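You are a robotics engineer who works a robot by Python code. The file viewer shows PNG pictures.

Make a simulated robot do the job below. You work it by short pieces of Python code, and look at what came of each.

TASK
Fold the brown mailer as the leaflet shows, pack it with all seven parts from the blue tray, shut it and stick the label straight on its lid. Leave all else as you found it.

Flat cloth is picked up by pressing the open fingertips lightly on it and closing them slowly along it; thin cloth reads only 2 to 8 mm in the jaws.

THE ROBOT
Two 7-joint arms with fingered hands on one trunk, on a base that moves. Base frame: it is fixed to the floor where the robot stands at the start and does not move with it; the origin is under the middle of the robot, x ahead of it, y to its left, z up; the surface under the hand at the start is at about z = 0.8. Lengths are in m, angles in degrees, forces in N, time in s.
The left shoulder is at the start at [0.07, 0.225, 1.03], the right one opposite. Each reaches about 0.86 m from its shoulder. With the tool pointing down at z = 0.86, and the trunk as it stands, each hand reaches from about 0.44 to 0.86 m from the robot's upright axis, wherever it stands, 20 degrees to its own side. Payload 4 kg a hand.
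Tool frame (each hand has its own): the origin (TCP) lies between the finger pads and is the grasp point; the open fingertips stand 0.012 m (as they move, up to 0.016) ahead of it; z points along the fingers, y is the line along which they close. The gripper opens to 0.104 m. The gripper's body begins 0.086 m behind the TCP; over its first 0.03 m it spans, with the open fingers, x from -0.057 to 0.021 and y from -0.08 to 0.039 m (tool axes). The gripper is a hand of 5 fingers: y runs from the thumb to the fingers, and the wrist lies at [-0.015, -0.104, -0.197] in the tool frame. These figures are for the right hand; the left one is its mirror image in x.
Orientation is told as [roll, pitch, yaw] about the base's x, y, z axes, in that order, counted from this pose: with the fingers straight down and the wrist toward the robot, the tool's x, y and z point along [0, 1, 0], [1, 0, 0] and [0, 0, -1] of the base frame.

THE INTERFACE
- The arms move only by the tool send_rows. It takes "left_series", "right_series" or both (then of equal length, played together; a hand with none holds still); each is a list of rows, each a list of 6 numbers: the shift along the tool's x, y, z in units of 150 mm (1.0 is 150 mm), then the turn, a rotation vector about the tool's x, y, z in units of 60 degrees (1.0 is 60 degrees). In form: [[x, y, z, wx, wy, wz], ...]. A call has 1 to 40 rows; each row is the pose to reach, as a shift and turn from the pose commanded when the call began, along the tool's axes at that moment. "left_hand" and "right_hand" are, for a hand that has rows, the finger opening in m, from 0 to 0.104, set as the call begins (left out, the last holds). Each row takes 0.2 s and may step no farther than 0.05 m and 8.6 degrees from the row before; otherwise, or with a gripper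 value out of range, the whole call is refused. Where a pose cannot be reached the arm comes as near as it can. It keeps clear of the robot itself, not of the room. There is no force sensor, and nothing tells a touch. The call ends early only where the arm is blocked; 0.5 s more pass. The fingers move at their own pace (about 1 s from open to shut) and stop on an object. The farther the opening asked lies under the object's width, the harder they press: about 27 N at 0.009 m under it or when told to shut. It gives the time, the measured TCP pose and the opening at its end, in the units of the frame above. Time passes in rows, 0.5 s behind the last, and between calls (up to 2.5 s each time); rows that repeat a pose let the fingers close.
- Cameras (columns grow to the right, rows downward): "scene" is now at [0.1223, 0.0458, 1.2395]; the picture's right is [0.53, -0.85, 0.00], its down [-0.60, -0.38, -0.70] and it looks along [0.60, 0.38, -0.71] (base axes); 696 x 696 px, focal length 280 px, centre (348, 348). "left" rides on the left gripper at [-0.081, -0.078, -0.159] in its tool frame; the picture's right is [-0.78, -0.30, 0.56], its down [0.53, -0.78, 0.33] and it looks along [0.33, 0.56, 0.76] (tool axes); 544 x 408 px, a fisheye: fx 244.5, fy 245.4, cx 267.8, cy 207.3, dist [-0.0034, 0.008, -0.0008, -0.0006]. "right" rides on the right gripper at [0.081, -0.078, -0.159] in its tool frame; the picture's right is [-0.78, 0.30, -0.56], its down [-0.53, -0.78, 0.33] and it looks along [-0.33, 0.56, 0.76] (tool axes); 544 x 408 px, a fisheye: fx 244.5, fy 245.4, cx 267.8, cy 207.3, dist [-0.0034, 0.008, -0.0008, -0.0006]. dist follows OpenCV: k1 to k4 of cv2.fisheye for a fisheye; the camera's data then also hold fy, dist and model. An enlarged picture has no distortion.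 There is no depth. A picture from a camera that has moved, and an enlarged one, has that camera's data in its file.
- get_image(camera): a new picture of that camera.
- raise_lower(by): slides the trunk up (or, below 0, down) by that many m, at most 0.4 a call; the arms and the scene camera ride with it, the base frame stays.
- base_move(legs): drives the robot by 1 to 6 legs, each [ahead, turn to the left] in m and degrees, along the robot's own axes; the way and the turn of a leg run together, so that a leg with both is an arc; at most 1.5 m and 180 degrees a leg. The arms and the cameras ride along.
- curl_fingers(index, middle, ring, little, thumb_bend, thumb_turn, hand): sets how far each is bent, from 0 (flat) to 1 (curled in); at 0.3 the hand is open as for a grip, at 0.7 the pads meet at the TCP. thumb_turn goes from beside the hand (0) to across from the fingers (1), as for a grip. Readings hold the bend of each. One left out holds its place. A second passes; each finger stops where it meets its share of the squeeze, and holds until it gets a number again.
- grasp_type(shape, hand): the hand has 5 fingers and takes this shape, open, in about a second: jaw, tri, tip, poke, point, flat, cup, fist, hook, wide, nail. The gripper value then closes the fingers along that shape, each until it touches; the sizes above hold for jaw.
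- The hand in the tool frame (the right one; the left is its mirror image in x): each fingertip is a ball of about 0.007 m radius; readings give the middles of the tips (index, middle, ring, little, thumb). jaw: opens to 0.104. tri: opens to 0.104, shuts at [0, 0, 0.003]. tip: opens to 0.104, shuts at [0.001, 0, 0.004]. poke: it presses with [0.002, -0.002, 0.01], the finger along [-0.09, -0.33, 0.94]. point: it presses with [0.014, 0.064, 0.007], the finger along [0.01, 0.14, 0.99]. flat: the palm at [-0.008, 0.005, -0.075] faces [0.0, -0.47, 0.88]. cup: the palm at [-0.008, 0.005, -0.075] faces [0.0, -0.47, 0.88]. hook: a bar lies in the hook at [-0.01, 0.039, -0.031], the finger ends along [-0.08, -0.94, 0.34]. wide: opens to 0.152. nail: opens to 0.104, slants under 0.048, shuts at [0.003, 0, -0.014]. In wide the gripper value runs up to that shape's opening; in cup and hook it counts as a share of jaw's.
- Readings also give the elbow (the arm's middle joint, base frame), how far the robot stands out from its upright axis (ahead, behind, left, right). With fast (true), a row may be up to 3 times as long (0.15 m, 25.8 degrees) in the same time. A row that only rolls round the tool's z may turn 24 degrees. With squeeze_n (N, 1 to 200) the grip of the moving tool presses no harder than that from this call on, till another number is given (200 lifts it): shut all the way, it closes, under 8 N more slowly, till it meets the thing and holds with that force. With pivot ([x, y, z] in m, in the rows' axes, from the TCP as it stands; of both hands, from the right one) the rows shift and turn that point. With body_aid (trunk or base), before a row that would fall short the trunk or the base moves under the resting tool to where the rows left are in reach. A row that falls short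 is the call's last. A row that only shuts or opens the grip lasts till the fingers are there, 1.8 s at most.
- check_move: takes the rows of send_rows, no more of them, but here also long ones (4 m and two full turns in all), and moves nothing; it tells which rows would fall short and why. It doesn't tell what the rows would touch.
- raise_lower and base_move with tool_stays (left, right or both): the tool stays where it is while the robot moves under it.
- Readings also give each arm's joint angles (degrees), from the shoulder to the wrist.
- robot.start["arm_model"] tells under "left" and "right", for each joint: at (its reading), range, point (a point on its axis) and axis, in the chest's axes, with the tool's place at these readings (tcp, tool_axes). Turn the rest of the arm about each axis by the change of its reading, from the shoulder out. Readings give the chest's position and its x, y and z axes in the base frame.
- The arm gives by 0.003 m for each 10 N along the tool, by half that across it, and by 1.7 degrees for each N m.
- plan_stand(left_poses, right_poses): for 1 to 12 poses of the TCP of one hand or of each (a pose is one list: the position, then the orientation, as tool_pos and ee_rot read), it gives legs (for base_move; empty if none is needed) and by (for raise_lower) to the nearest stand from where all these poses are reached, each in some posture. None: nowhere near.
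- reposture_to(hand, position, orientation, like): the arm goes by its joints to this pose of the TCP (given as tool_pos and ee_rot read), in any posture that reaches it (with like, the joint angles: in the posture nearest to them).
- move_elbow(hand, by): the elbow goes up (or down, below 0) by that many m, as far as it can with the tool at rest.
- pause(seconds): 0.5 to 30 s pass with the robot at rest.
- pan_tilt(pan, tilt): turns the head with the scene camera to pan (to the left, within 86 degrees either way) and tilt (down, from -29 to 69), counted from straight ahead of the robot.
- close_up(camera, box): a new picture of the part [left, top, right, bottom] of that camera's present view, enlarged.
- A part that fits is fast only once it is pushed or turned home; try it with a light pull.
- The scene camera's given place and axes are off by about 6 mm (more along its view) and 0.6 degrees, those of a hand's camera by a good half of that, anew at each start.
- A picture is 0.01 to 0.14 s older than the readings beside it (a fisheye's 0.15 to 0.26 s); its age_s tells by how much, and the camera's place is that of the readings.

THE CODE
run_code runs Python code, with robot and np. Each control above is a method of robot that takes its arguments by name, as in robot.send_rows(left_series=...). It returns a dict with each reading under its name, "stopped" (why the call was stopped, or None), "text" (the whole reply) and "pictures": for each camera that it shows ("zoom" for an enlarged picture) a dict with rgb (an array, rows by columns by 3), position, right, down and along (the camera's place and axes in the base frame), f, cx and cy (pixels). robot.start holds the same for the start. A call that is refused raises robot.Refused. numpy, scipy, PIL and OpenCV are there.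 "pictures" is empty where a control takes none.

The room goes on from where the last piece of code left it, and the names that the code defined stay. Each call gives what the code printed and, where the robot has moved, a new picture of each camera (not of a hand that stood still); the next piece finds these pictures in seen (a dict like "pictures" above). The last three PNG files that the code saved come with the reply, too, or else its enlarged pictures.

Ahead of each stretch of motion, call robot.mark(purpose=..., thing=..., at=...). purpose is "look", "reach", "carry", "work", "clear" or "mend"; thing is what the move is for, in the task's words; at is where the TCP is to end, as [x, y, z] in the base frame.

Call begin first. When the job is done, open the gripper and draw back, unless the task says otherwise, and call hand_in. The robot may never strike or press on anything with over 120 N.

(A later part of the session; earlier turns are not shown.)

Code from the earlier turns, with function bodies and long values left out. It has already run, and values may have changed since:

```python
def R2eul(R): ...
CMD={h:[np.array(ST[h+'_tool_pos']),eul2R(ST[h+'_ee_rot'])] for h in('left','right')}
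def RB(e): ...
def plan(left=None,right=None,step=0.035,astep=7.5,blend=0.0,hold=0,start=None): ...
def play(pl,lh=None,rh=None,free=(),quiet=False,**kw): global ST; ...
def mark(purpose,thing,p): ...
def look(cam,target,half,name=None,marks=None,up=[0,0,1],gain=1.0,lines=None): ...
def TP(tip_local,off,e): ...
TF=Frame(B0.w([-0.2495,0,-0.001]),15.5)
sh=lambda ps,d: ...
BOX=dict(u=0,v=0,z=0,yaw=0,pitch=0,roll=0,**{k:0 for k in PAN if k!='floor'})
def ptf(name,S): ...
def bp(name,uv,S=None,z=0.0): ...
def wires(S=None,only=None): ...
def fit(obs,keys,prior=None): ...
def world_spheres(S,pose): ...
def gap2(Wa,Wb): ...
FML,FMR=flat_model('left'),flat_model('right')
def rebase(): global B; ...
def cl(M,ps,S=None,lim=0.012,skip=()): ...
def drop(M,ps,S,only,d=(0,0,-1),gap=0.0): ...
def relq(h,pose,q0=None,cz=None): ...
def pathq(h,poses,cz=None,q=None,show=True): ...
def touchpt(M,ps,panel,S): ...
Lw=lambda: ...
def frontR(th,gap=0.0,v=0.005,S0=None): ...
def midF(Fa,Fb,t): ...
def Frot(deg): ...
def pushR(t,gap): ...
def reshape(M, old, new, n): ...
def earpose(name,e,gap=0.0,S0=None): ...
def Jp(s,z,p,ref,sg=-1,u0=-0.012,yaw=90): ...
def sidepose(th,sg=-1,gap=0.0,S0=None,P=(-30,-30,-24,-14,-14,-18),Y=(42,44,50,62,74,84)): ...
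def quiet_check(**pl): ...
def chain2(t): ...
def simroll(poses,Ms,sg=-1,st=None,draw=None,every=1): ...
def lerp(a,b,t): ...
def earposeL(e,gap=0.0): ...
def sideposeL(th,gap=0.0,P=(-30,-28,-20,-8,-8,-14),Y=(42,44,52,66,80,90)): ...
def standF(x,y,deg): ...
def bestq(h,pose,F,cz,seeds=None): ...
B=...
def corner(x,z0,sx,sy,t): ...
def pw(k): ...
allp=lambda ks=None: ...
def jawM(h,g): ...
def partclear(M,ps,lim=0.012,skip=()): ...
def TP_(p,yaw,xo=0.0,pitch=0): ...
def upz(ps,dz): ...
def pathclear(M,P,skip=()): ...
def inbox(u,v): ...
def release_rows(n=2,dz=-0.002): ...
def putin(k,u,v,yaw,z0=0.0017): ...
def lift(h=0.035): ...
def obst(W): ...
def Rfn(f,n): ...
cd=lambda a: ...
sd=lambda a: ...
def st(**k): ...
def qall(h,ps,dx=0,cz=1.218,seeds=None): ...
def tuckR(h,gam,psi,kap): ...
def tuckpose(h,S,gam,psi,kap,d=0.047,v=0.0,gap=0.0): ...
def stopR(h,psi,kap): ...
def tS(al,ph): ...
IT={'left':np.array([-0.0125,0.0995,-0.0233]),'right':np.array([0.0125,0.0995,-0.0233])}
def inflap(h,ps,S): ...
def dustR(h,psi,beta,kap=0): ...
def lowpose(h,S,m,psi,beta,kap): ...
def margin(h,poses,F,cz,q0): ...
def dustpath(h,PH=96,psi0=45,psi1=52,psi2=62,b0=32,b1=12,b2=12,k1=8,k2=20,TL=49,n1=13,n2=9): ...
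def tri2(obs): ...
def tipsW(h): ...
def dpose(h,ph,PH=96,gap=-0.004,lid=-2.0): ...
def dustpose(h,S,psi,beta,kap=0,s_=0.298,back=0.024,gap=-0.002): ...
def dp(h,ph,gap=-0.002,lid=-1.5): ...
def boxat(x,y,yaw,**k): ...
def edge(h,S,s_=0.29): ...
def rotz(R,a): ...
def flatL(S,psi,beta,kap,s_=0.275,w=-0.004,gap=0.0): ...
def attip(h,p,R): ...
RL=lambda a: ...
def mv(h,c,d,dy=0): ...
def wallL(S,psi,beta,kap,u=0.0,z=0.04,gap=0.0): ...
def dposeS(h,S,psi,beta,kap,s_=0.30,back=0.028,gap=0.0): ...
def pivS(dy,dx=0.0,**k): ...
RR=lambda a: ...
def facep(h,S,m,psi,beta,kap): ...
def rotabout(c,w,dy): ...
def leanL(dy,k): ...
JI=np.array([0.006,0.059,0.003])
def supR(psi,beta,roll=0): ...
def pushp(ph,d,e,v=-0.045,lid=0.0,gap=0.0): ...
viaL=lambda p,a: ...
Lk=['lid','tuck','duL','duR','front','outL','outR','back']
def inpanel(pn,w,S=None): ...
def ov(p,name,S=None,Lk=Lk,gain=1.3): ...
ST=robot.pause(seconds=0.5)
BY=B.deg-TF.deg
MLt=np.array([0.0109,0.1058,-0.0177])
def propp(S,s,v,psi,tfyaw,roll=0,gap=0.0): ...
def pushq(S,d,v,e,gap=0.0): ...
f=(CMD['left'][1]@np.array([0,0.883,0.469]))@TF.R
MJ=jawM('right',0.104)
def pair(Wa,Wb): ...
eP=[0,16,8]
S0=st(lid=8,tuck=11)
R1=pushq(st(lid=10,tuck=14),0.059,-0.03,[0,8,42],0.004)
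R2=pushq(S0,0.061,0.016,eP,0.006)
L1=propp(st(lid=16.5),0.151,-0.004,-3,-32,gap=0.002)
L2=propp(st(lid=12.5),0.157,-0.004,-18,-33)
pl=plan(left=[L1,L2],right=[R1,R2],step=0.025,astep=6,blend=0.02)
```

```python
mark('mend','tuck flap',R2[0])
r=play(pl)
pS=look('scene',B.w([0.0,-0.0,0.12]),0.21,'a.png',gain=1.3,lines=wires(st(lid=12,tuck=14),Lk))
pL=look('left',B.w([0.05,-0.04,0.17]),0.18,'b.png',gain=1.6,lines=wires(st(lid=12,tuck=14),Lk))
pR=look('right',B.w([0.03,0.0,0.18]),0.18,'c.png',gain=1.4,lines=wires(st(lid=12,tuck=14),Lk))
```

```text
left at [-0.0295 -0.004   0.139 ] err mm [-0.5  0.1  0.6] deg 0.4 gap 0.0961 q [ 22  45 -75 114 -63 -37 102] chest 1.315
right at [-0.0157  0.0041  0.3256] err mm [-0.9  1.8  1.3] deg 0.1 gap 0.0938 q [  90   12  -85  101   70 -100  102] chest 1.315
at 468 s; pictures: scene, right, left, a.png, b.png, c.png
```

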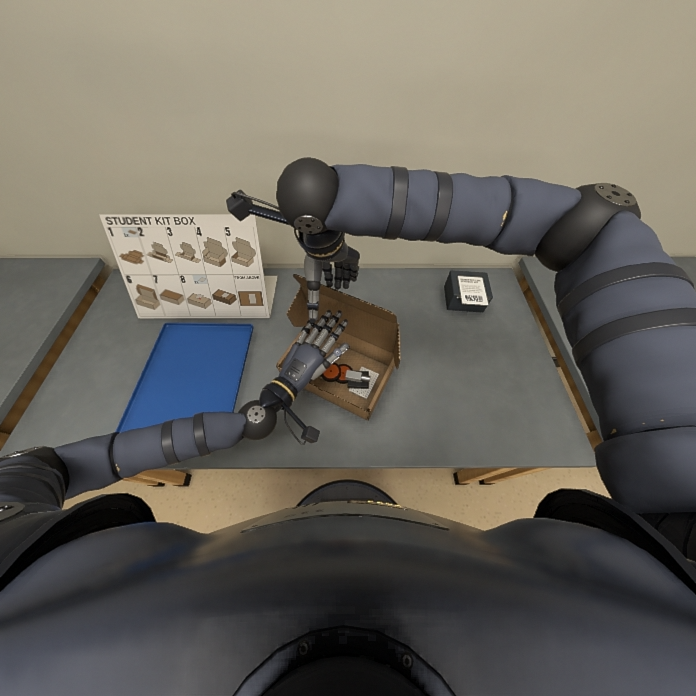

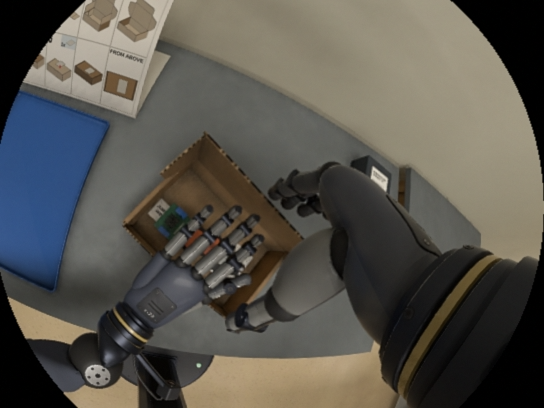

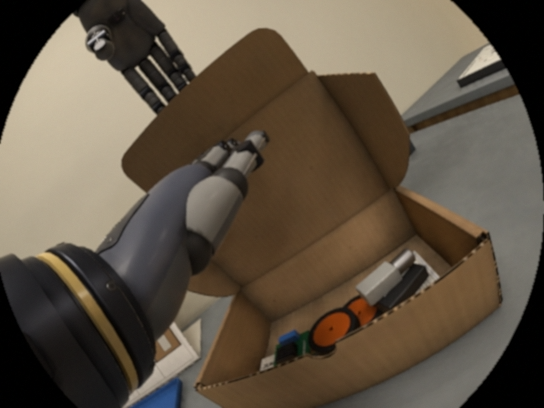

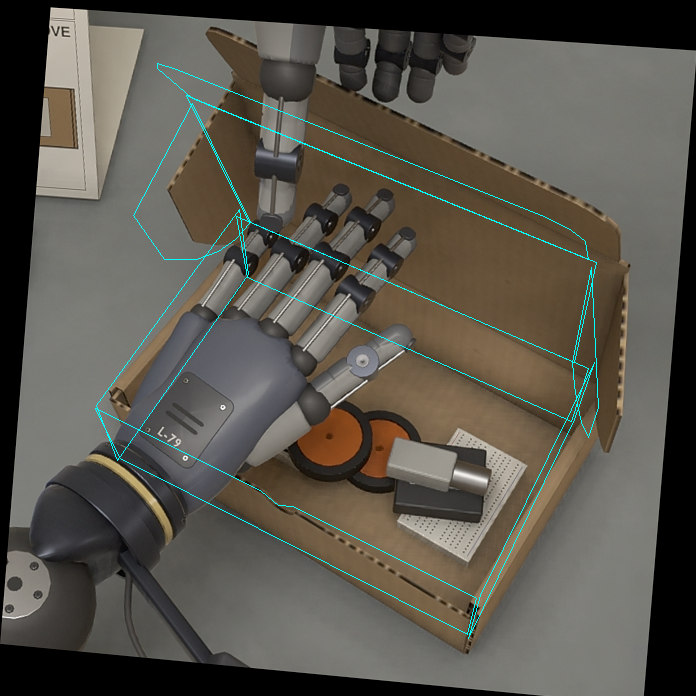

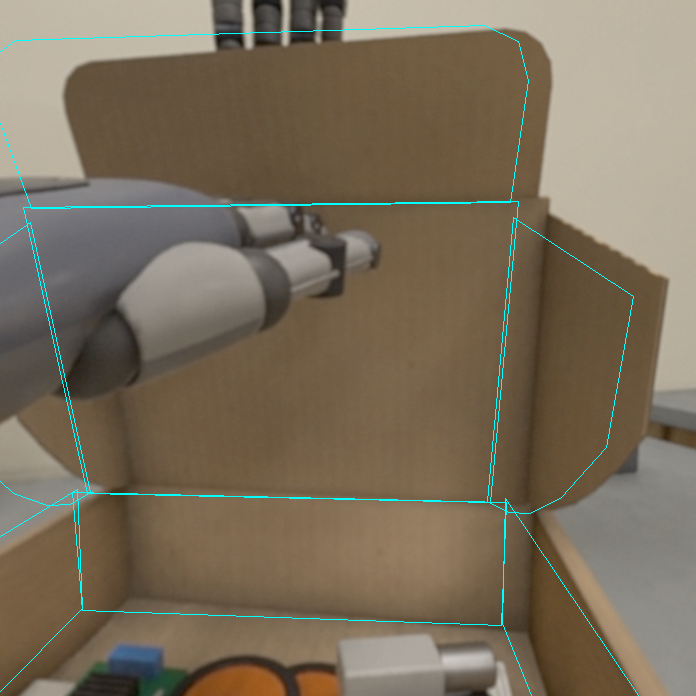

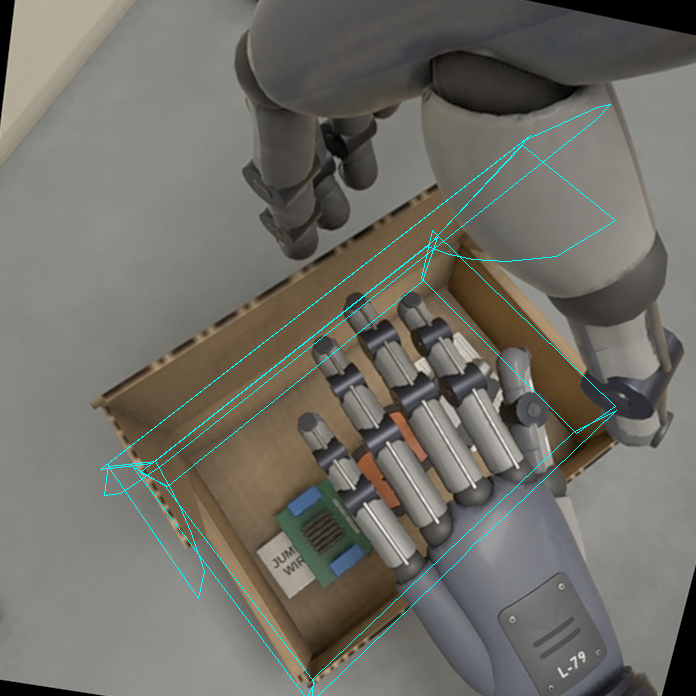

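```python
obs=[(pS,470,613,'front',(-0.1645,-0.131)),(pS,467,652,'front',(-0.0865,-0.131)),(pS,612,452,'duR',(0.238,-0.1885)),(pS,629,264,'lid',(0.334,-0.1215)),
(pS,167,188,'duL',(0.303,0.1885)),(pS,191,240,'duL',(0.238,0.1885)),(pS,272,512,'front',(-0.154,0)),(pS,207,31,'tuck',(0.399,0.111)),
(pL,548,198,'lid',(0.334,-0.1215)),(pL,532,508,'lid',(0.165,-0.12)),(pL,667,279,'duR',(0.303,-0.1885)),(pL,650,430,'duR',(0.238,-0.1885)),(pL,527,632,'floor',(0.085,-0.1265)),(pL,132,597,'floor',(0.085,0.1265)),(pL,505,29,'tuck',(0.405,-0.097)),(pL,92,62,'tuck',(0.405,0.097)),(pL,126,487,'lid',(0.165,0.12)),
(pR,92,404,'lid',(0.334,0.1215))]
fit(obs,['u','v','yaw','lid','tuck','duL','duR','back','front'])
print('left tips in lid',np.round([inpanel('lid',t) for t in tipsW('left')],4))
print('right tips in tuck',np.round([inpanel('tuck',t) for t in tipsW('right')],4))
ov(pS,'a.png');ov(pL,'b.png');ov(pR,'c.png')
```

```text
{'u': 0.0032, 'v': -0.0107, 'yaw': -5.0, 'lid': 5.1, 'tuck': 14.1, 'duL': 82.4, 'duR': 59.1, 'back': 95.0, 'front': 82.7} res mm [4.1 2.7 0.5 0.8 0.8 0.6 5.6 2.2 0.6 5.3 2.1 2.6 1.7 2.6 1.8 3.6 1.2 3.4]
left tips in lid [[ 0.321  -0.0126  0.0366]
 [ 0.3237  0.009   0.0237]
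 [ 0.3225  0.0319  0.0315]
 [ 0.3185  0.0564  0.0534]
 [ 0.3173 -0.0379  0.0837]]
right tips in tuck [[ 0.3988  0.0317 -0.0106]
 [ 0.3959  0.015  -0.0142]
 [ 0.3967 -0.0015 -0.0219]
 [ 0.4115 -0.0156 -0.0348]
 [ 0.4736 -0.0001  0.0734]]
at 468 s; pictures: a.png, b.png, c.png
```

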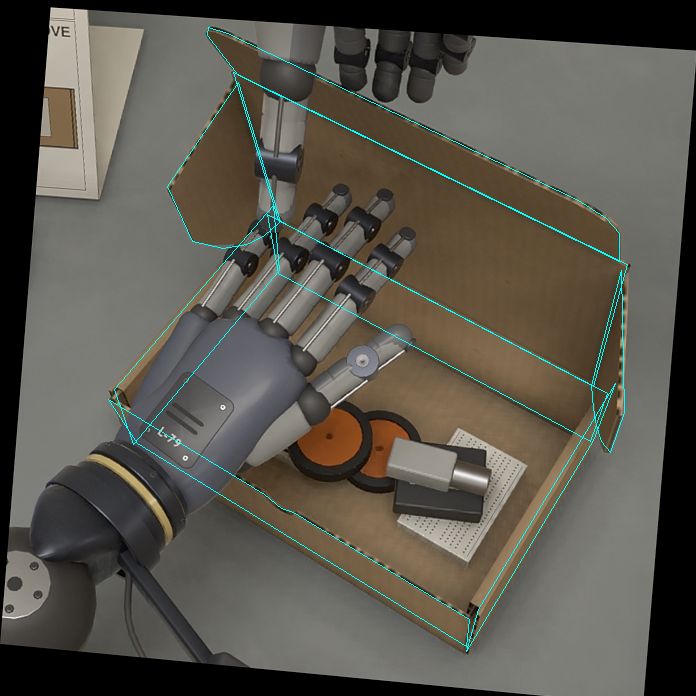

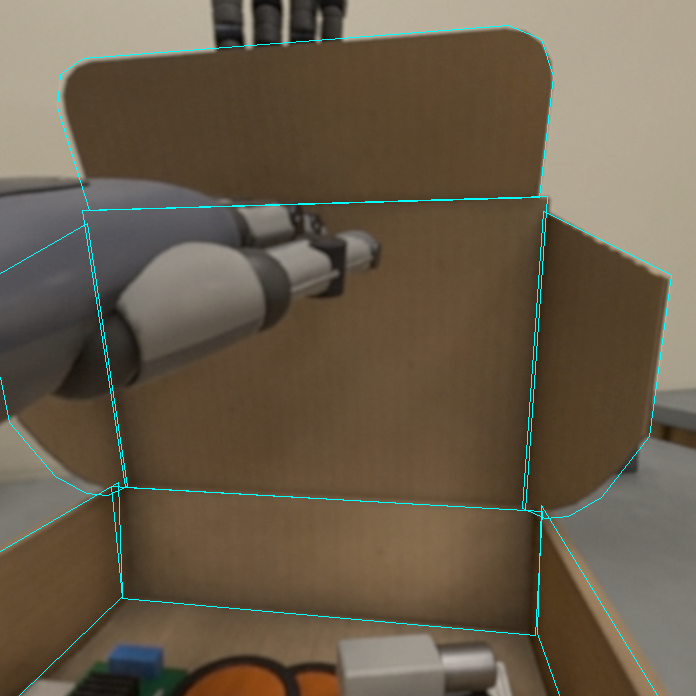

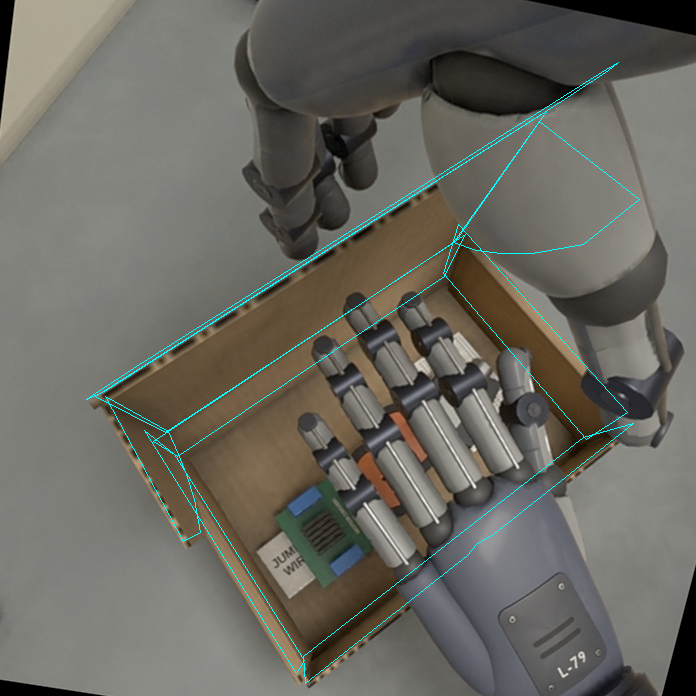

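```python
rebase();BY=B.deg-TF.deg;print(TF.l(B.w([0,0,0])).round(4),BY)
L0=BOX['lid']
eP=R2eul(B.R.T@CMD['right'][1]);print(eP)
def seq(n,La,Ra):
    return dict(left=La,right=Ra)
La=[];Ra=[]
# approach
Lt=propp(st(lid=L0-0.5),0.159,0.006,-18,-33)
Rt=pushq(st(tuck=14),0.063,0.027,eP,0.001)
for f in(0.4,0.8,1.0): La.append(lerp(CMD['left'],Lt,f));Ra.append(lerp(CMD['right'],Rt,f))
for t in(18,24,30,36,42,48,54,60):
    f=(t-14)/46
    La.append(propp(st(lid=L0-0.5-1.0*min(1,3*f)),0.159-0.004*f,0.006,-18,-33))
    Ra.append(pushq(st(tuck=t),0.063-0.009*f,0.027-0.003*f,eP))
pl=dict(left=La,right=Ra)
print(quiet_check(**pl))
print(cl(FML,La[-1],st(tuck=60),0.02),cl(MJ,Ra[-1],st(tuck=60),0.02),pair(world_spheres(FML,La[-1]),world_spheres(MJ,Ra[-1])))
mark('work','tuck flap',Ra[-1][0])
r=play(pl)
print(r['left_fingertips'][:3],r['right_fingertips'][:3],r['right_bend'],r['left_bend'])
pL=look('left',B.w([0.05,-0.04,0.17]),0.18,'b.png',gain=1.6,lines=wires(st(tuck=58),Lk))
pS=look('scene',B.w([0.0,-0.0,0.12]),0.21,'a.png',gain=1.3,lines=wires(st(tuck=58),Lk))
```

```text
[0.249  0.0272 0.001 ] -27.934021514026533
[-0.     16.     12.9906]
every row is in reach
{'lid': -7, 'tuck': 4} {'tuck': -4} (np.float64(0.03), 28, 36)
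left at [-0.0154 -0.0007  0.1419] err mm [-2.3 -1.2  0.8] deg 0.6 gap 0.0961 q [ 23  42 -75 112 -61 -36 100] chest 1.315
right at [-0.0505  0.0065  0.2913] err mm [1.1 0.9 2.8] deg 0.8 gap 0.0931 q [  86   10  -88  106   67 -100  108] chest 1.315
[[-0.0115, 0.0959, -0.0236], [0.0096, 0.1049, -0.0167], [0.0333, 0.0979, -0.0245]] [[0.0051, 0.0521, 0.0039], [-0.0123, 0.0579, 0.0034], [-0.0284, 0.0604, -0.0006]] [0.36, 0.31, 0.3, 0.3, 0.35, 0.97] [0.0, 0.0, 0.0, 0.0, 0.32, 0.0]
at 475 s; pictures: scene, right, left, b.png, a.png
```

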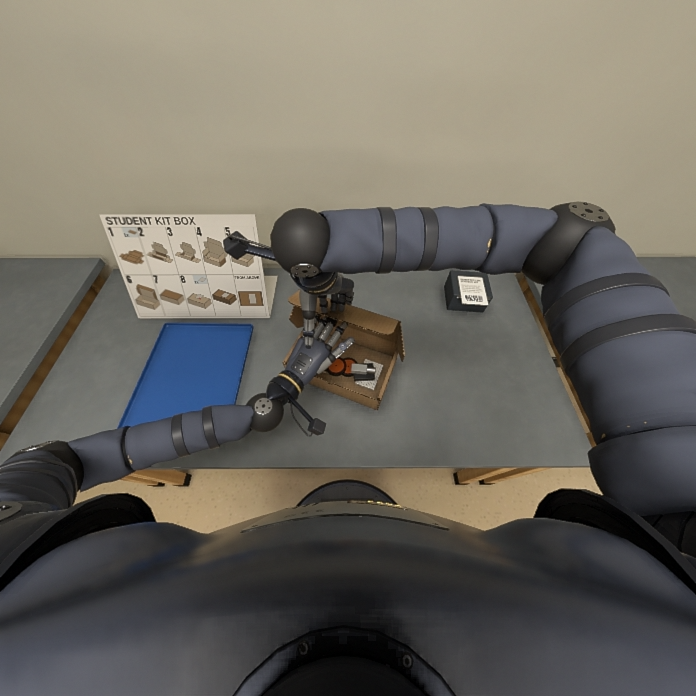

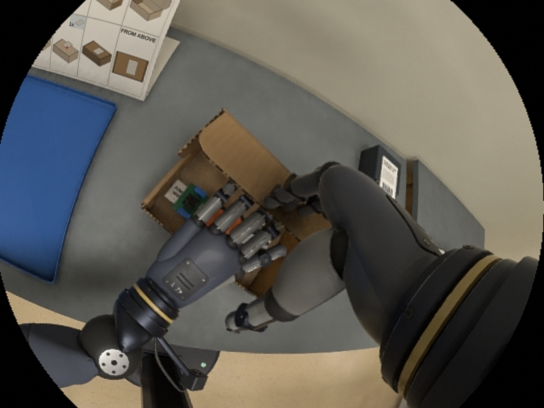

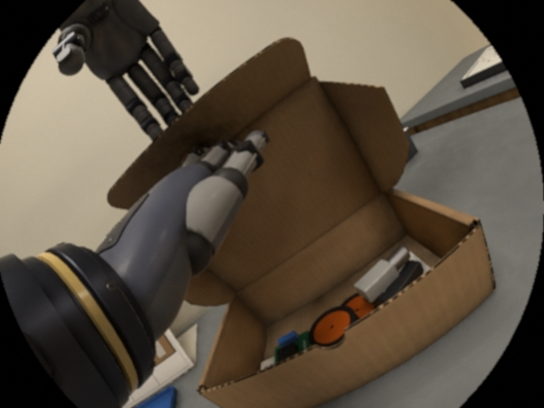

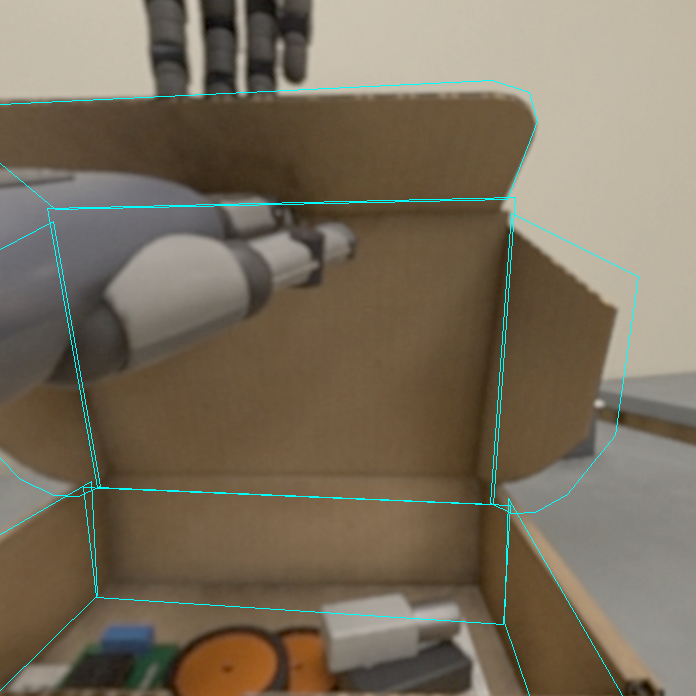

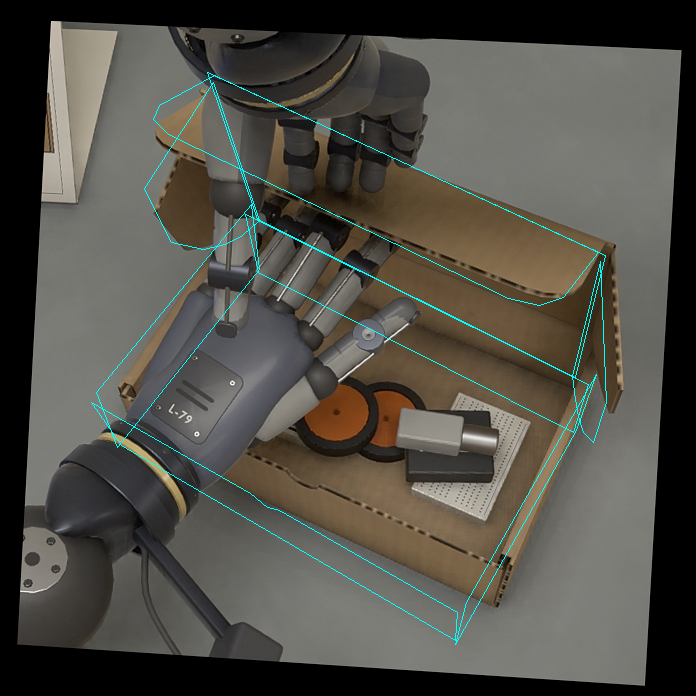

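```python
BOX.update(back=92.5,front=84,tuck=47,lid=14)
obs=[(pS,500,566,'front',(-0.1645,-0.131)),(pS,496,604,'front',(-0.0865,-0.131)),(pS,617,412,'duR',(0.238,-0.1885)),(pS,622,391,'duR',(0.303,-0.1885)),(pS,612,244,'lid',(0.334,-0.1215)),
(pS,153,211,'duL',(0.303,0.1885)),(pS,310,487,'front',(-0.154,0)),(pS,121,389,'front',(-0.1645,0.131)),(pS,163,145,'tuck',(0.405,0.097)),(pS,545,294,'tuck',(0.405,-0.097)),
(pL,508,208,'lid',(0.334,-0.1215)),(pL,616,310,'duR',(0.303,-0.1885)),(pL,588,433,'duR',(0.238,-0.1885)),(pL,478,585,'floor',(0.085,-0.1265)),(pL,112,582,'floor',(0.085,0.1265)),(pL,503,94,'tuck',(0.405,-0.097))]
fit(obs,['u','v','yaw','lid','tuck','duL','duR','front'])
print('left tips in lid',np.round([inpanel('lid',t) for t in tipsW('left')],4))
print('right tips in tuck',np.round([inpanel('tuck',t) for t in tipsW('right')],4))
ov(pS,'a.png');ov(pL,'b.png')
print(TF.l(B.w([BOX['u'],BOX['v'],0])),BY+BOX['yaw'])
```

```text
{'u': 0.0232, 'v': -0.0033, 'yaw': 4.9, 'lid': 16.4, 'tuck': 45.3, 'duL': 81.6, 'duR': 60.0, 'front': 85.4} res mm [3.1 0.9 1.  2.3 1.6 0.3 3.9 1.9 5.9 7.2 4.1 1.8 3.9 3.4 3.2 1.7]
left tips in lid [[ 0.3312 -0.0146  0.0216]
 [ 0.3282  0.0043  0.0071]
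 [ 0.3307  0.0294  0.0128]
 [ 0.3292  0.0556  0.0331]
 [ 0.335  -0.0359  0.0707]]
right tips in tuck [[ 0.3974  0.0279 -0.0106]
 [ 0.3897  0.0115 -0.0132]
 [ 0.386  -0.004  -0.0186]
 [ 0.3904 -0.0185 -0.0374]
 [ 0.5053  0.0076  0.0065]]
[0.2679 0.0134 0.001 ] -23.076342741865936
at 475 s; pictures: a.png, b.png
```

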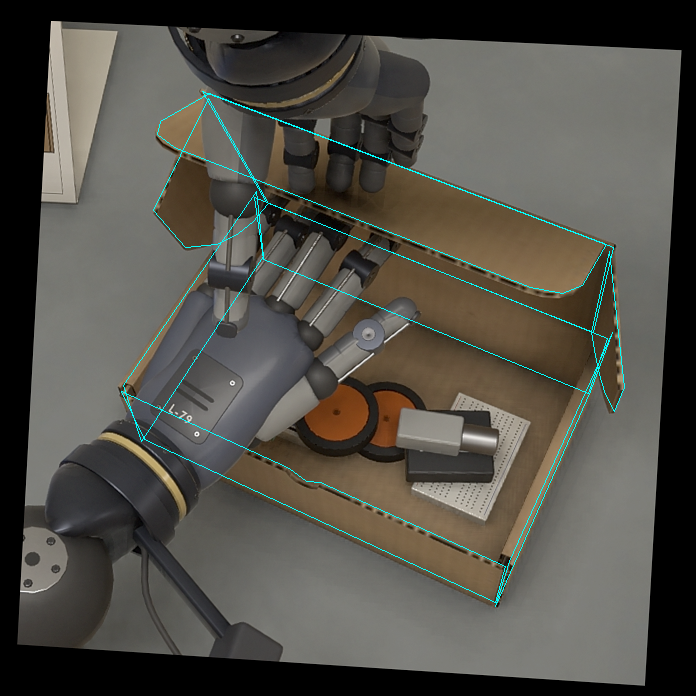

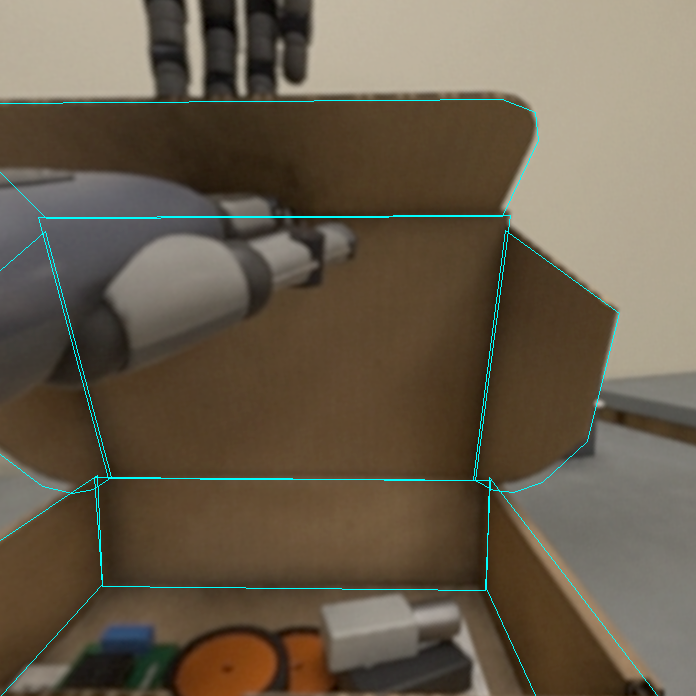

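```python
rebase();BY=B.deg-TF.deg
eP=R2eul(B.R.T@CMD['right'][1]);print(eP)
cR=inpanel('tuck',CMD['right'][0]+CMD['right'][1]@JI);cL=inpanel('lid',CMD['left'][0]+CMD['left'][1]@MLt);print(cR,cL)
L0=BOX['lid'];La=[];Ra=[]
ts=np.array([52,58,64,70,76,82,87,92,95.])
for t in ts:
    f=(t-48)/47
    s=np.interp(t,[48,62,76,95],[0.162,0.158,0.150,0.137])
    La.append(propp(st(lid=L0),s,cL[1],-18-3*f,-33,gap=cL[2]-0.007))
    Ra.append(pushq(st(tuck=t,lid=L0+1.0*f),np.interp(f,[0,1],[cR[0]-0.334-0.001,0.046]),cR[1]-0.004*f,eP))
pl=dict(left=La,right=Ra)
print(np.round([B.l(p[0])-B.l(CMD['right'][0]) for p in Ra],4))
for t,a,b in zip(ts,La,Ra): print(t,cl(FML,a,st(tuck=t,lid=L0+1),0.02),cl(MJ,b,st(tuck=t),0.02),pair(world_spheres(FML,a),world_spheres(MJ,b)))
mark('work','tuck flap',Ra[-1][0])
r=play(pl)
print(r['left_fingertips'][:3],r['right_fingertips'][:3],r['right_bend'],r['left_bend'])
pL=look('left',B.w([0.05,-0.04,0.17]),0.18,'b.png',gain=1.6,lines=wires(st(tuck=90),Lk))
pS=look('scene',B.w([0.0,-0.0,0.12]),0.21,'a.png',gain=1.3,lines=wires(st(tuck=90),Lk))
```

```text
[-0.    16.     8.133]
[ 0.3907  0.029  -0.0088] [0.3271 0.0071 0.004 ]
[[-0.002  -0.0003 -0.0067]
 [-0.0036 -0.0009 -0.0125]
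 [-0.0045 -0.0014 -0.0183]
 [-0.0048 -0.0019 -0.024 ]
 [-0.0045 -0.0024 -0.0295]
 [-0.0037 -0.0029 -0.0347]
 [-0.0026 -0.0033 -0.0389]
 [-0.0012 -0.0037 -0.0429]
 [-0.0002 -0.004  -0.0451]]
52.0 {'lid': -7, 'tuck': -1} {'tuck': -5} (np.float64(0.026), 29, 36)
58.0 {'lid': -7, 'tuck': 1} {'tuck': -5} (np.float64(0.023), 29, 36)
64.0 {'lid': -7, 'tuck': 3} {'tuck': -5} (np.float64(0.02), 30, 36)
70.0 {'lid': -7, 'tuck': 6} {'tuck': -5} (np.float64(0.019), 30, 36)
76.0 {'lid': -7, 'tuck': 10} {'tuck': -6} (np.float64(0.017), 7, 55)
82.0 {'lid': -7, 'tuck': 14} {'tuck': -6} (np.float64(0.016), 7, 55)
87.0 {'lid': -7, 'tuck': 15} {'tuck': -5} (np.float64(0.016), 7, 55)
92.0 {'lid': -7, 'tuck': 14} {'tuck': -5} (np.float64(0.015), 7, 55)
95.0 {'lid': -7, 'tuck': 13} {'tuck': -5} (np.float64(0.015), 7, 55)
left at [-0.0241  0.0055  0.1147] err mm [-1.1 -0.5  0.5] deg 0.4 gap 0.0961 q [ 22  38 -74 103 -74 -34 112] chest 1.315
right at [-0.0743  0.0136  0.2479] err mm [-0.4  2.4  4.5] deg 0.7 gap 0.0944 q [ 83  11 -92 106  62 -96 109] chest 1.315
[[-0.0115, 0.0959, -0.0236], [0.0111, 0.105, -0.0212], [0.0333, 0.0979, -0.0245]] [[0.0058, 0.0583, 0.0027], [-0.0114, 0.0564, 0.0052], [-0.028, 0.0595, 0.0002]] [0.31, 0.32, 0.3, 0.3, 0.35, 0.97] [0.0, 0.01, 0.0, 0.0, 0.32, 0.0]
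at 479 s; pictures: scene, right, left, b.png, a.png
```

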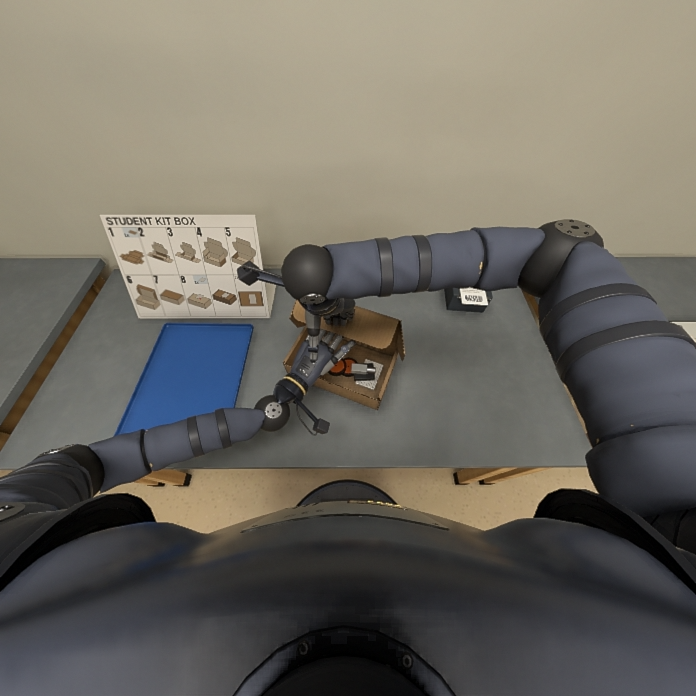

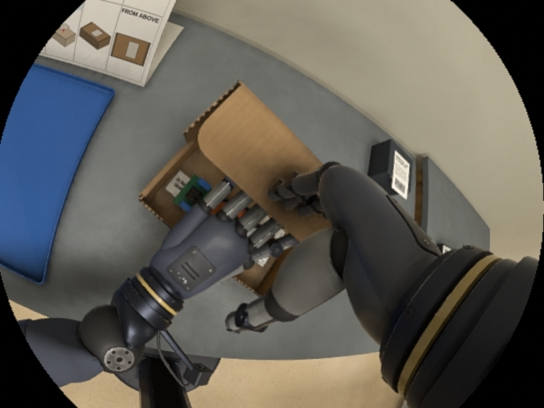

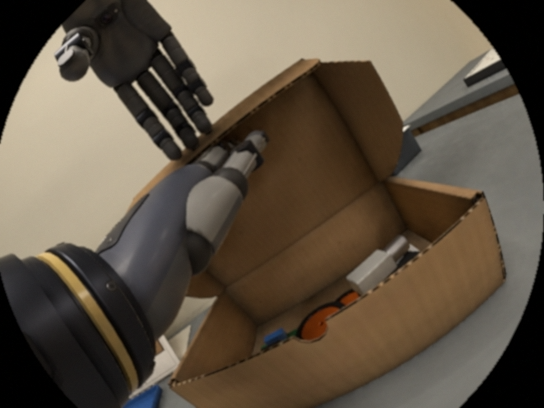

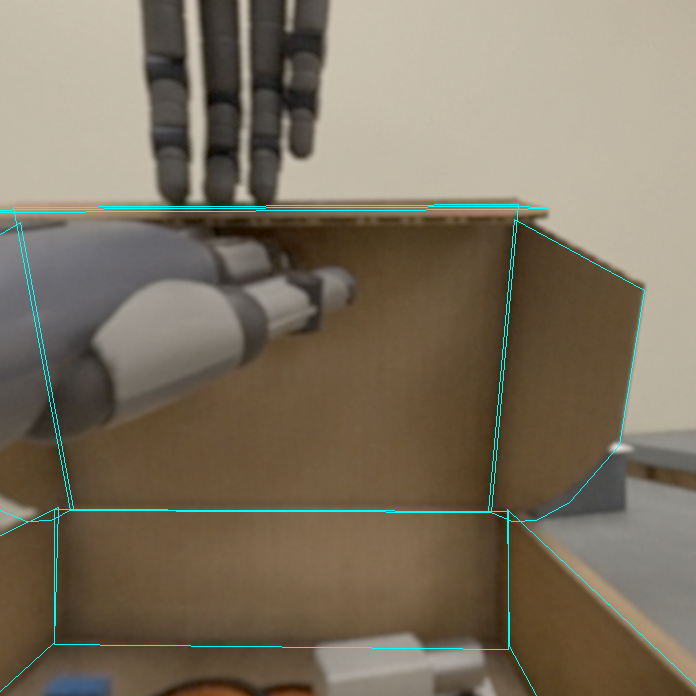

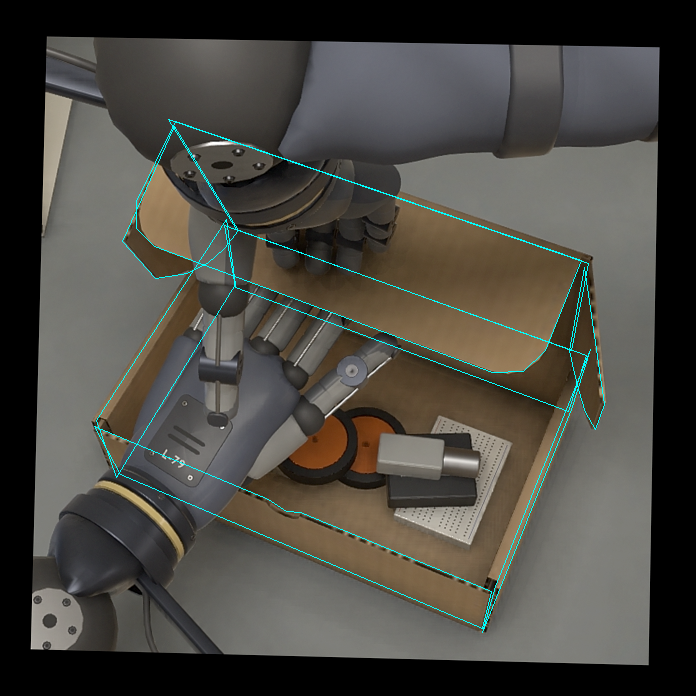

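```python
JT=np.array([-0.0003,-0.0595,0.002])
def corner(S,s_t=0.103,r=0.054,tau=35,ds=0.022,gapT=0.0,dn=None,dv=0.0):
    Rl,tl=ptf('lid',S);Rw=B.R@Rl
    T=bp('duR',(0.165+s_t,-0.12-r),S,-0.0086-gapT)[0]+dv*Rw[:,1]
    dn=dn or 0.0546+0.0086
    Dt=JI-JT;Ln=np.linalg.norm(Dt)
    D=np.array([ds,np.sqrt(Ln**2-ds**2-dn**2),-dn]);y=D/Ln
    a=np.array([-1.,0,0]);a-=y*(a@y);a/=np.linalg.norm(a);b=np.cross(y,a);b*=np.sign(b[2])
    z=a*cd(tau)+b*sd(tau)
    yt=Dt/Ln;zt=np.array([0,0,1.]);zt-=yt*(zt@yt);zt/=np.linalg.norm(zt)
    R=Rw@np.c_[np.cross(y,z),y,z]@np.c_[np.cross(yt,zt),yt,zt].T
    return (T-R@JT,R)
for tau in(25,35,45):
  print('tau',tau)
  for lid,ph in((6,60),(6,97),(28,97),(50,97)):
    S=st(lid=lid,duR=ph,tuck=63);p=corner(S,tau=tau);q,er,mg,P=relq('right',p)
    print(lid,ph,R2eul(B.R.T@p[1]).round(),q.round().astype(int),round(er,3),cl(MJ,p,S,0.015),inpanel('lid',p[0]+p[1]@JI,S).round(3),touchpt(MJ,p,'duR',S),touchpt(MJ,p,'lid',S))
def stopL(S,psi,beta,u,z,gap=0.0,roll=0):
    Rf,t=ptf('floor',S);R=rotz(supR(psi,beta,roll),S['yaw']);n=Rf@np.array([0,-1.,0])
    return sh(drop(FML,TP(Rf@np.array([u,0.19,z])+t,IT['left'],R),S,['outL','front','spL'],d=n),-n*gap)
for psi,beta in((15,45),(25,45),(25,55),(35,45),(35,60)):
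    S=st(lid=30,tuck=63);p=stopL(S,psi,beta,-0.015,0.06);q,er,mg,P=relq('left',p)
    print(psi,beta,q.round().astype(int),round(er,3),cl(FML,p,S,0.02),touchpt(FML,p,'outL',S),P[3].round(2))
```

```text
tau 25
6 60 [ 18. -15.  56.] [ 58  57 -82 110  61 -23  30] 0.0 {'lid': 4, 'tuck': 5, 'duR': -2} [ 0.29  -0.056 -0.021] (95, [0.264, -0.174]) (106, [0.35, -0.125])
6 97 [ 18. -15.  56.] [ 57  52 -82 109  52 -26  38] 0.0 {'lid': -5, 'tuck': -5, 'duR': -2} [ 0.29  -0.023 -0.009] (95, [0.264, -0.176]) (107, [0.345, -0.081])
28 97 [ -2. -26.  63.] [ 44  51 -80 120  -3 -35  63] 0.0 {'lid': -5, 'tuck': -5, 'duR': -2} [ 0.29  -0.023 -0.009] (95, [0.264, -0.176]) (107, [0.345, -0.081])
50 97 [-25. -34.  75.] [ 28  46 -80 118 -44 -42  68] 0.0 {'lid': -5, 'tuck': -5, 'feR': 14, 'duR': -2, 'outR': 13, 'spR': 10, 'inR': 10} [ 0.29  -0.023 -0.009] (95, [0.264, -0.176]) (107, [0.345, -0.081])
tau 35
6 60 [ 28. -14.  56.] [  91   52 -127  103   23    5   89] 0.0 {'lid': 10, 'tuck': 12, 'duR': -3} [ 0.29  -0.056 -0.021] (95, [0.265, -0.175]) (17, [0.286, -0.054])
6 97 [ 28. -14.  56.] [  88   48 -123  103   51    1   61] 0.0 {'lid': -1, 'tuck': -1, 'duR': -2} [ 0.29  -0.023 -0.009] (95, [0.265, -0.176]) (105, [0.346, -0.109])
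28 97 [  8. -26.  63.] [ 48  53 -84 116   8 -22  63] 0.0 {'lid': -1, 'tuck': -1, 'duR': -2} [ 0.29  -0.023 -0.009] (95, [0.265, -0.176]) (105, [0.346, -0.109])
50 97 [-15. -34.  75.] [ 31  49 -80 117 -37 -31  72] 0.0 {'lid': -1, 'tuck': -1, 'feR': 14, 'duR': -2, 'outR': 13, 'spR': 10, 'inR': 10} [ 0.29  -0.023 -0.009] (95, [0.265, -0.176]) (105, [0.346, -0.109])
tau 45
6 60 [ 38. -14.  56.] [  80   53 -115   96   -4   18  116] 0.0 {'lid': 10, 'duR': -3} [ 0.29  -0.056 -0.021] (95, [0.265, -0.175]) (17, [0.287, -0.054])
6 97 [ 38. -14.  56.] [  82   48 -118   96    7   14  109] 0.0 {'lid': -2, 'tuck': 4, 'duR': -2} [ 0.29  -0.023 -0.009] (95, [0.265, -0.177]) (17, [0.287, -0.021])
28 97 [ 18. -25.  63.] [ 58  54 -93 110  17  -8  65] 0.0 {'lid': -2, 'tuck': 4, 'duR': -2} [ 0.29  -0.023 -0.009] (95, [0.265, -0.177]) (17, [0.287, -0.021])
50 97 [ -5. -33.  74.] [ 35  51 -80 115 -30 -19  76] 0.0 {'lid': -2, 'tuck': 4, 'feR': 14, 'duR': -2, 'outR': 14, 'spR': 10, 'inR': 10} [ 0.29  -0.023 -0.009] (95, [0.265, -0.177]) (17, [0.287, -0.021])
15 45 [ 33  46 -58  70 -65  43  97] 0.0 {'feL': 3, 'beL': 12, 'outL': 0, 'spL': 10, 'inL': 7} (0, [-0.015, 0.194]) [-0.44  0.3   0.32]
25 45 [ 53  51 -87  77 -65  34 112] 0.0 {'feL': 3, 'beL': 13, 'outL': 0, 'spL': 8, 'inL': 7} (0, [-0.015, 0.194]) [-0.41  0.33  0.38]
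25 55 [ 49  45 -75  67 -67  49 100] 0.0 {'feL': 3, 'beL': 8, 'outL': 0, 'spL': 11, 'inL': 7} (0, [-0.015, 0.194]) [-0.39  0.31  0.36]
35 45 [ 62  50 -95  82 -81  38 132] 0.0 {'feL': 3, 'beL': 13, 'outL': 0, 'spL': 8, 'inL': 7} (0, [-0.015, 0.194]) [-0.39  0.33  0.41]
35 60 [ 59  44 -86  69 -74  53 108] 0.0 {'feL': 3, 'beL': 7, 'outL': 0, 'spL': 11, 'inL': 7} (0, [-0.015, 0.194]) [-0.36  0.31  0.39]
at 479 s; pictures: none, as the robot has not moved
```

```python
def tipsJ(g): return np.array([0.006,g/2+0.007,0.0035]),np.array([0,-g/2-0.0078,0.0025])
def corner(S,g,s_t=0.103,r=0.054,tau=35,ds=0.022,gapT=0.0,dn=None,dv=0.0):
    Rl,tl=ptf('lid',S);Rw=B.R@Rl;Ji,Jt=tipsJ(g)
    T=bp('duR',(0.165+s_t,-0.12-r),S,-0.0086-gapT)[0]+dv*Rw[:,1]
    dn=dn or 0.0546+0.0086+0.001
    Dt=Ji-Jt;Ln=np.linalg.norm(Dt)
    D=np.array([ds,np.sqrt(Ln**2-ds**2-dn**2),-dn]);y=D/Ln
    a=np.array([-1.,0,0]);a-=y*(a@y);a/=np.linalg.norm(a);b=np.cross(y,a);b*=np.sign(b[2])
    z=a*cd(tau)+b*sd(tau)
    yt=Dt/Ln;zt=np.array([0,0,1.]);zt-=yt*(zt@yt);zt/=np.linalg.norm(zt)
    R=Rw@np.c_[np.cross(y,z),y,z]@np.c_[np.cross(yt,zt),yt,zt].T
    return (T-R@Jt,R)
for g,tau,ds in((0.07,20,0.01),(0.07,30,0.01),(0.08,25,0.01),(0.08,25,-0.01),(0.08,35,0.0),(0.09,30,0.0)):
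  print('g,tau,ds',g,tau,ds);M_=jawM('right',g);q=np.array(ST['right_joint angles'])
  for lid,ph in((6,60),(6,97),(28,97),(50,97)):
    S=st(lid=lid,duR=ph,tuck=63);p=corner(S,g,tau=tau,ds=ds,s_t=0.11);q,er,mg,P=relq('right',p,q)
    print('  ',lid,ph,R2eul(B.R.T@p[1]).round(),q.round().astype(int),round(er,3),cl(M_,p,S,0.015,skip=('feR','spR','inR')),inpanel('lid',p[0]+p[1]@tipsJ(g)[0],S).round(3),touchpt(M_,p,'duR',S)[0],touchpt(M_,p,'lid',S)[0])
```

```text
g,tau,ds 0.07 20 0.01
   6 60 [ 15. -13.  37.] [ 49  58 -75 121  25 -42  69] 0.0 {'lid': 9, 'tuck': 11, 'duR': -1} [ 0.285 -0.099 -0.022] 95 107
   6 97 [ 15. -13.  37.] [ 41  50 -65 120  24 -50  64] 0.0 {'lid': -4, 'tuck': -4, 'duR': -2} [ 0.285 -0.066 -0.01 ] 95 107
   28 97 [  0. -30.  43.] [ 18  44 -59 126 -19 -52  65] 0.0 {'lid': -4, 'tuck': -4, 'duR': -2} [ 0.285 -0.066 -0.01 ] 95 107
   50 97 [-21. -44.  56.] [  0  36 -57 116 -66 -45  75] 0.0 {'lid': -4, 'tuck': -4, 'duR': -2} [ 0.285 -0.066 -0.01 ] 95 107
g,tau,ds 0.07 30 0.01
   6 60 [ 25. -12.  37.] [ 50  61 -76 116  35 -29  66] 0.0 {'lid': 12, 'duR': -2} [ 0.285 -0.099 -0.022] 95 17
   6 97 [ 25. -12.  37.] [ 41  54 -65 116  33 -36  62] 0.0 {'lid': -4, 'tuck': -3, 'duR': -2} [ 0.285 -0.066 -0.01 ] 95 106
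   28 97 [ 10. -29.  43.] [ 17  48 -55 124 -10 -39  66] 0.0 {'lid': -4, 'tuck': -3, 'duR': -2} [ 0.285 -0.066 -0.01 ] 95 106
   50 97 [-10. -44.  55.] [ -5  37 -47 117 -58 -29  74] 0.0 {'lid': -4, 'tuck': -3, 'duR': -2} [ 0.285 -0.066 -0.01 ] 95 106
g,tau,ds 0.08 25 0.01
   6 60 [ 19. -11.  44.] [ 53  59 -77 115  43 -32  53] 0.0 {'lid': 8, 'tuck': 10, 'duR': -2} [ 0.285 -0.084 -0.022] 95 107
   6 97 [ 19. -11.  44.] [ 45  51 -67 115  40 -40  51] 0.0 {'lid': -3, 'tuck': -3, 'duR': -2} [ 0.285 -0.052 -0.01 ] 95 107
   28 97 [  2. -26.  50.] [ 23  47 -59 124  -4 -44  56] 0.0 {'lid': -3, 'tuck': -3, 'duR': -2} [ 0.285 -0.052 -0.01 ] 95 107
   50 97 [-19. -39.  62.] [  3  38 -55 119 -49 -37  62] 0.0 {'lid': -3, 'tuck': -3, 'duR': -2} [ 0.285 -0.052 -0.01 ] 95 107
g,tau,ds 0.08 25 -0.01
   6 60 [19.  1. 43.] [ 56  54 -75 110  57 -46  46] 0.0 {'lid': 10, 'tuck': 12, 'duR': -2} [ 0.265 -0.084 -0.022] 95 106
   6 97 [19.  1. 43.] [ 50  47 -68 109  52 -52  47] 0.0 {'lid': -3, 'tuck': -3, 'duR': -1} [ 0.265 -0.052 -0.01 ] 95 105
   28 97 [  3. -15.  45.] [ 33  44 -64 122  10 -57  56] 0.0 {'lid': -3, 'tuck': -3, 'duR': -1} [ 0.265 -0.052 -0.01 ] 95 105
   50 97 [-14. -30.  52.] [ 12  37 -61 121 -32 -53  55] 0.0 {'lid': -3, 'tuck': -3, 'duR': -1} [ 0.265 -0.052 -0.01 ] 95 105
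g,tau,ds 0.08 35 0.0
   6 60 [29. -5. 44.] [ 54  58 -76 108  70 -30  35] 0.0 {'lid': 11, 'duR': -2} [ 0.275 -0.084 -0.022] 95 17
   6 97 [29. -5. 44.] [ 46  51 -66 108  62 -37  39] 0.0 {'lid': -1, 'tuck': -1, 'duR': -2} [ 0.275 -0.051 -0.01 ] 95 105
   28 97 [ 13. -20.  48.] [ 27  49 -58 120  16 -39  52] 0.0 {'lid': -1, 'tuck': -1, 'duR': -2} [ 0.275 -0.051 -0.01 ] 95 105
   50 97 [ -7. -34.  57.] [  6  41 -52 120 -27 -34  55] 0.0 {'lid': -1, 'tuck': -1, 'duR': -2} [ 0.275 -0.051 -0.01 ] 95 105
g,tau,ds 0.09 30 0.0
   6 60 [24. -4. 49.] [ 56  55 -76 107  69 -35  31] 0.0 {'lid': 11, 'tuck': 13, 'duR': -2} [ 0.275 -0.071 -0.022] 94 17
   6 97 [24. -4. 49.] [ 48  49 -66 107  61 -42  34] 0.0 {'lid': 0, 'tuck': 0, 'duR': -1} [ 0.275 -0.038 -0.01 ] 94 105
   28 97 [  6. -18.  53.] [ 31  47 -61 121  17 -45  47] 0.0 {'lid': 0, 'tuck': 0, 'duR': -1} [ 0.275 -0.038 -0.01 ] 94 105
   50 97 [-14. -30.  61.] [ 10  40 -57 121 -25 -41  48] 0.0 {'lid': 0, 'tuck': 0, 'duR': -1} [ 0.275 -0.038 -0.01 ] 94 105
at 479 s; pictures: none, as the robot has not moved
```

```python
print(jawM('right',0.08)[96:112].round(3).tolist())
for g,tau,ds,s_t in((0.08,38,0.005,0.122),(0.08,45,0.005,0.122),(0.09,38,0.005,0.122),(0.09,45,0.0,0.118)):
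  print('g,tau,ds',g,tau,ds,s_t);M_=jawM('right',g);q=np.array(ST['right_joint angles'])
  for lid,ph in((6,60),(6,97),(28,97),(50,97)):
    S=st(lid=lid,duR=ph,tuck=63);p=corner(S,g,tau=tau,ds=ds,s_t=s_t);q,er,mg,P=relq('right',p,q)
    print('  ',lid,ph,R2eul(B.R.T@p[1]).round(),q.round().astype(int),round(er,3),cl(M_,p,S,0.02,skip=('feR','spR','inR')),inpanel('lid',p[0]+p[1]@tipsJ(g)[0],S).round(3),touchpt(M_,p,'duR',S)[0],touchpt(M_,p,'lid',S)[0],touchpt(M_,p,'tuck',S)[0])
```

```text
[[-0.015, -0.104, -0.197, 0.05], [-0.015, -0.08, -0.165, 0.042], [-0.015, -0.071, -0.153, 0.041], [-0.015, -0.062, -0.141, 0.039], [-0.015, -0.053, -0.129, 0.038], [-0.005, -0.035, -0.112, 0.023], [-0.003, -0.026, -0.105, 0.022], [-0.002, -0.016, -0.097, 0.021], [-0.001, -0.007, -0.09, 0.02], [-0.0, 0.003, -0.083, 0.02], [0.001, 0.012, -0.075, 0.019], [0.002, 0.022, -0.068, 0.018], [-0.016, -0.035, -0.112, 0.023], [-0.016, -0.026, -0.105, 0.022], [-0.016, -0.016, -0.097, 0.021], [-0.016, -0.007, -0.09, 0.02]]
g,tau,ds 0.08 38 0.005 0.122
   6 60 [32. -7. 45.] [ 55  60 -77 109  76 -25  31] 0.0 {'lid': 11, 'duR': -2} [ 0.292 -0.084 -0.022] 95 17 107
   6 97 [32. -7. 45.] [ 46  53 -66 109  66 -32  37] 0.0 {'lid': -1, 'tuck': 7, 'duR': -2} [ 0.292 -0.051 -0.01 ] 95 17 106
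   28 97 [ 16. -23.  49.] [ 25  50 -56 122  18 -34  51] 0.0 {'lid': -1, 'tuck': 7, 'duR': -2} [ 0.292 -0.051 -0.01 ] 95 17 106
   50 97 [ -5. -36.  59.] [  3  41 -49 121 -25 -29  53] 0.0 {'lid': -1, 'tuck': 7, 'duR': -2} [ 0.292 -0.051 -0.01 ] 95 17 106
g,tau,ds 0.08 45 0.005 0.122
   6 60 [39. -7. 45.] [  94   54 -130  104   23    6  104] 0.0 {'lid': 11, 'duR': -3} [ 0.292 -0.084 -0.022] 95 17 107
   6 97 [39. -7. 45.] [  90   50 -125  105   36    2   91] 0.0 {'lid': -1, 'tuck': 8, 'duR': -2} [ 0.292 -0.051 -0.01 ] 95 17 106
   28 97 [ 23. -22.  49.] [ 41  56 -74 118  15 -22  67] 0.0 {'lid': -1, 'tuck': 8, 'duR': -2} [ 0.292 -0.051 -0.01 ] 95 17 106
   50 97 [  2. -35.  59.] [ 11  48 -56 120 -24 -24  64] 0.0 {'lid': -1, 'tuck': 8, 'duR': -2} [ 0.292 -0.051 -0.01 ] 95 17 106
g,tau,ds 0.09 38 0.005 0.122
   6 60 [32. -7. 50.] [ 54  57 -74 105  86 -30  18] 0.0 {'lid': 11, 'duR': -2} [ 0.292 -0.071 -0.022] 94 17 106
   6 97 [32. -7. 50.] [ 47  51 -64 105  75 -36  25] 0.0 {'lid': 0, 'tuck': 9, 'duR': -2} [ 0.292 -0.038 -0.01 ] 94 17 105
   28 97 [ 14. -20.  54.] [ 29  50 -58 120  28 -35  42] 0.0 {'lid': 0, 'tuck': 9, 'duR': -2} [ 0.292 -0.038 -0.01 ] 94 17 105
   50 97 [ -7. -32.  63.] [  8  42 -52 122 -14 -32  43] 0.0 {'lid': 0, 'tuck': 9, 'duR': -2} [ 0.292 -0.038 -0.01 ] 94 17 105
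g,tau,ds 0.09 45 0.0 0.118
   6 60 [38. -4. 50.] [ 45  54 -63  99  97 -37   8] 0.0 {'lid': 11, 'duR': -3} [ 0.283 -0.071 -0.022] 94 17 106
   6 97 [38. -4. 50.] [ 40  47 -55 100  86 -41  15] 0.0 {'lid': -1, 'tuck': 9, 'duR': -2} [ 0.283 -0.038 -0.01 ] 94 17 104
   28 97 [ 21. -17.  53.] [ 28  49 -54 115  44 -33  31] 0.0 {'lid': -1, 'tuck': 9, 'duR': -2} [ 0.283 -0.038 -0.01 ] 94 17 104
   50 97 [  1. -30.  61.] [  8  42 -48 119   4 -28  34] 0.0 {'lid': -1, 'tuck': 9, 'duR': -2} [ 0.283 -0.038 -0.01 ] 94 17 104
at 479 s; pictures: none, as the robot has not moved
```

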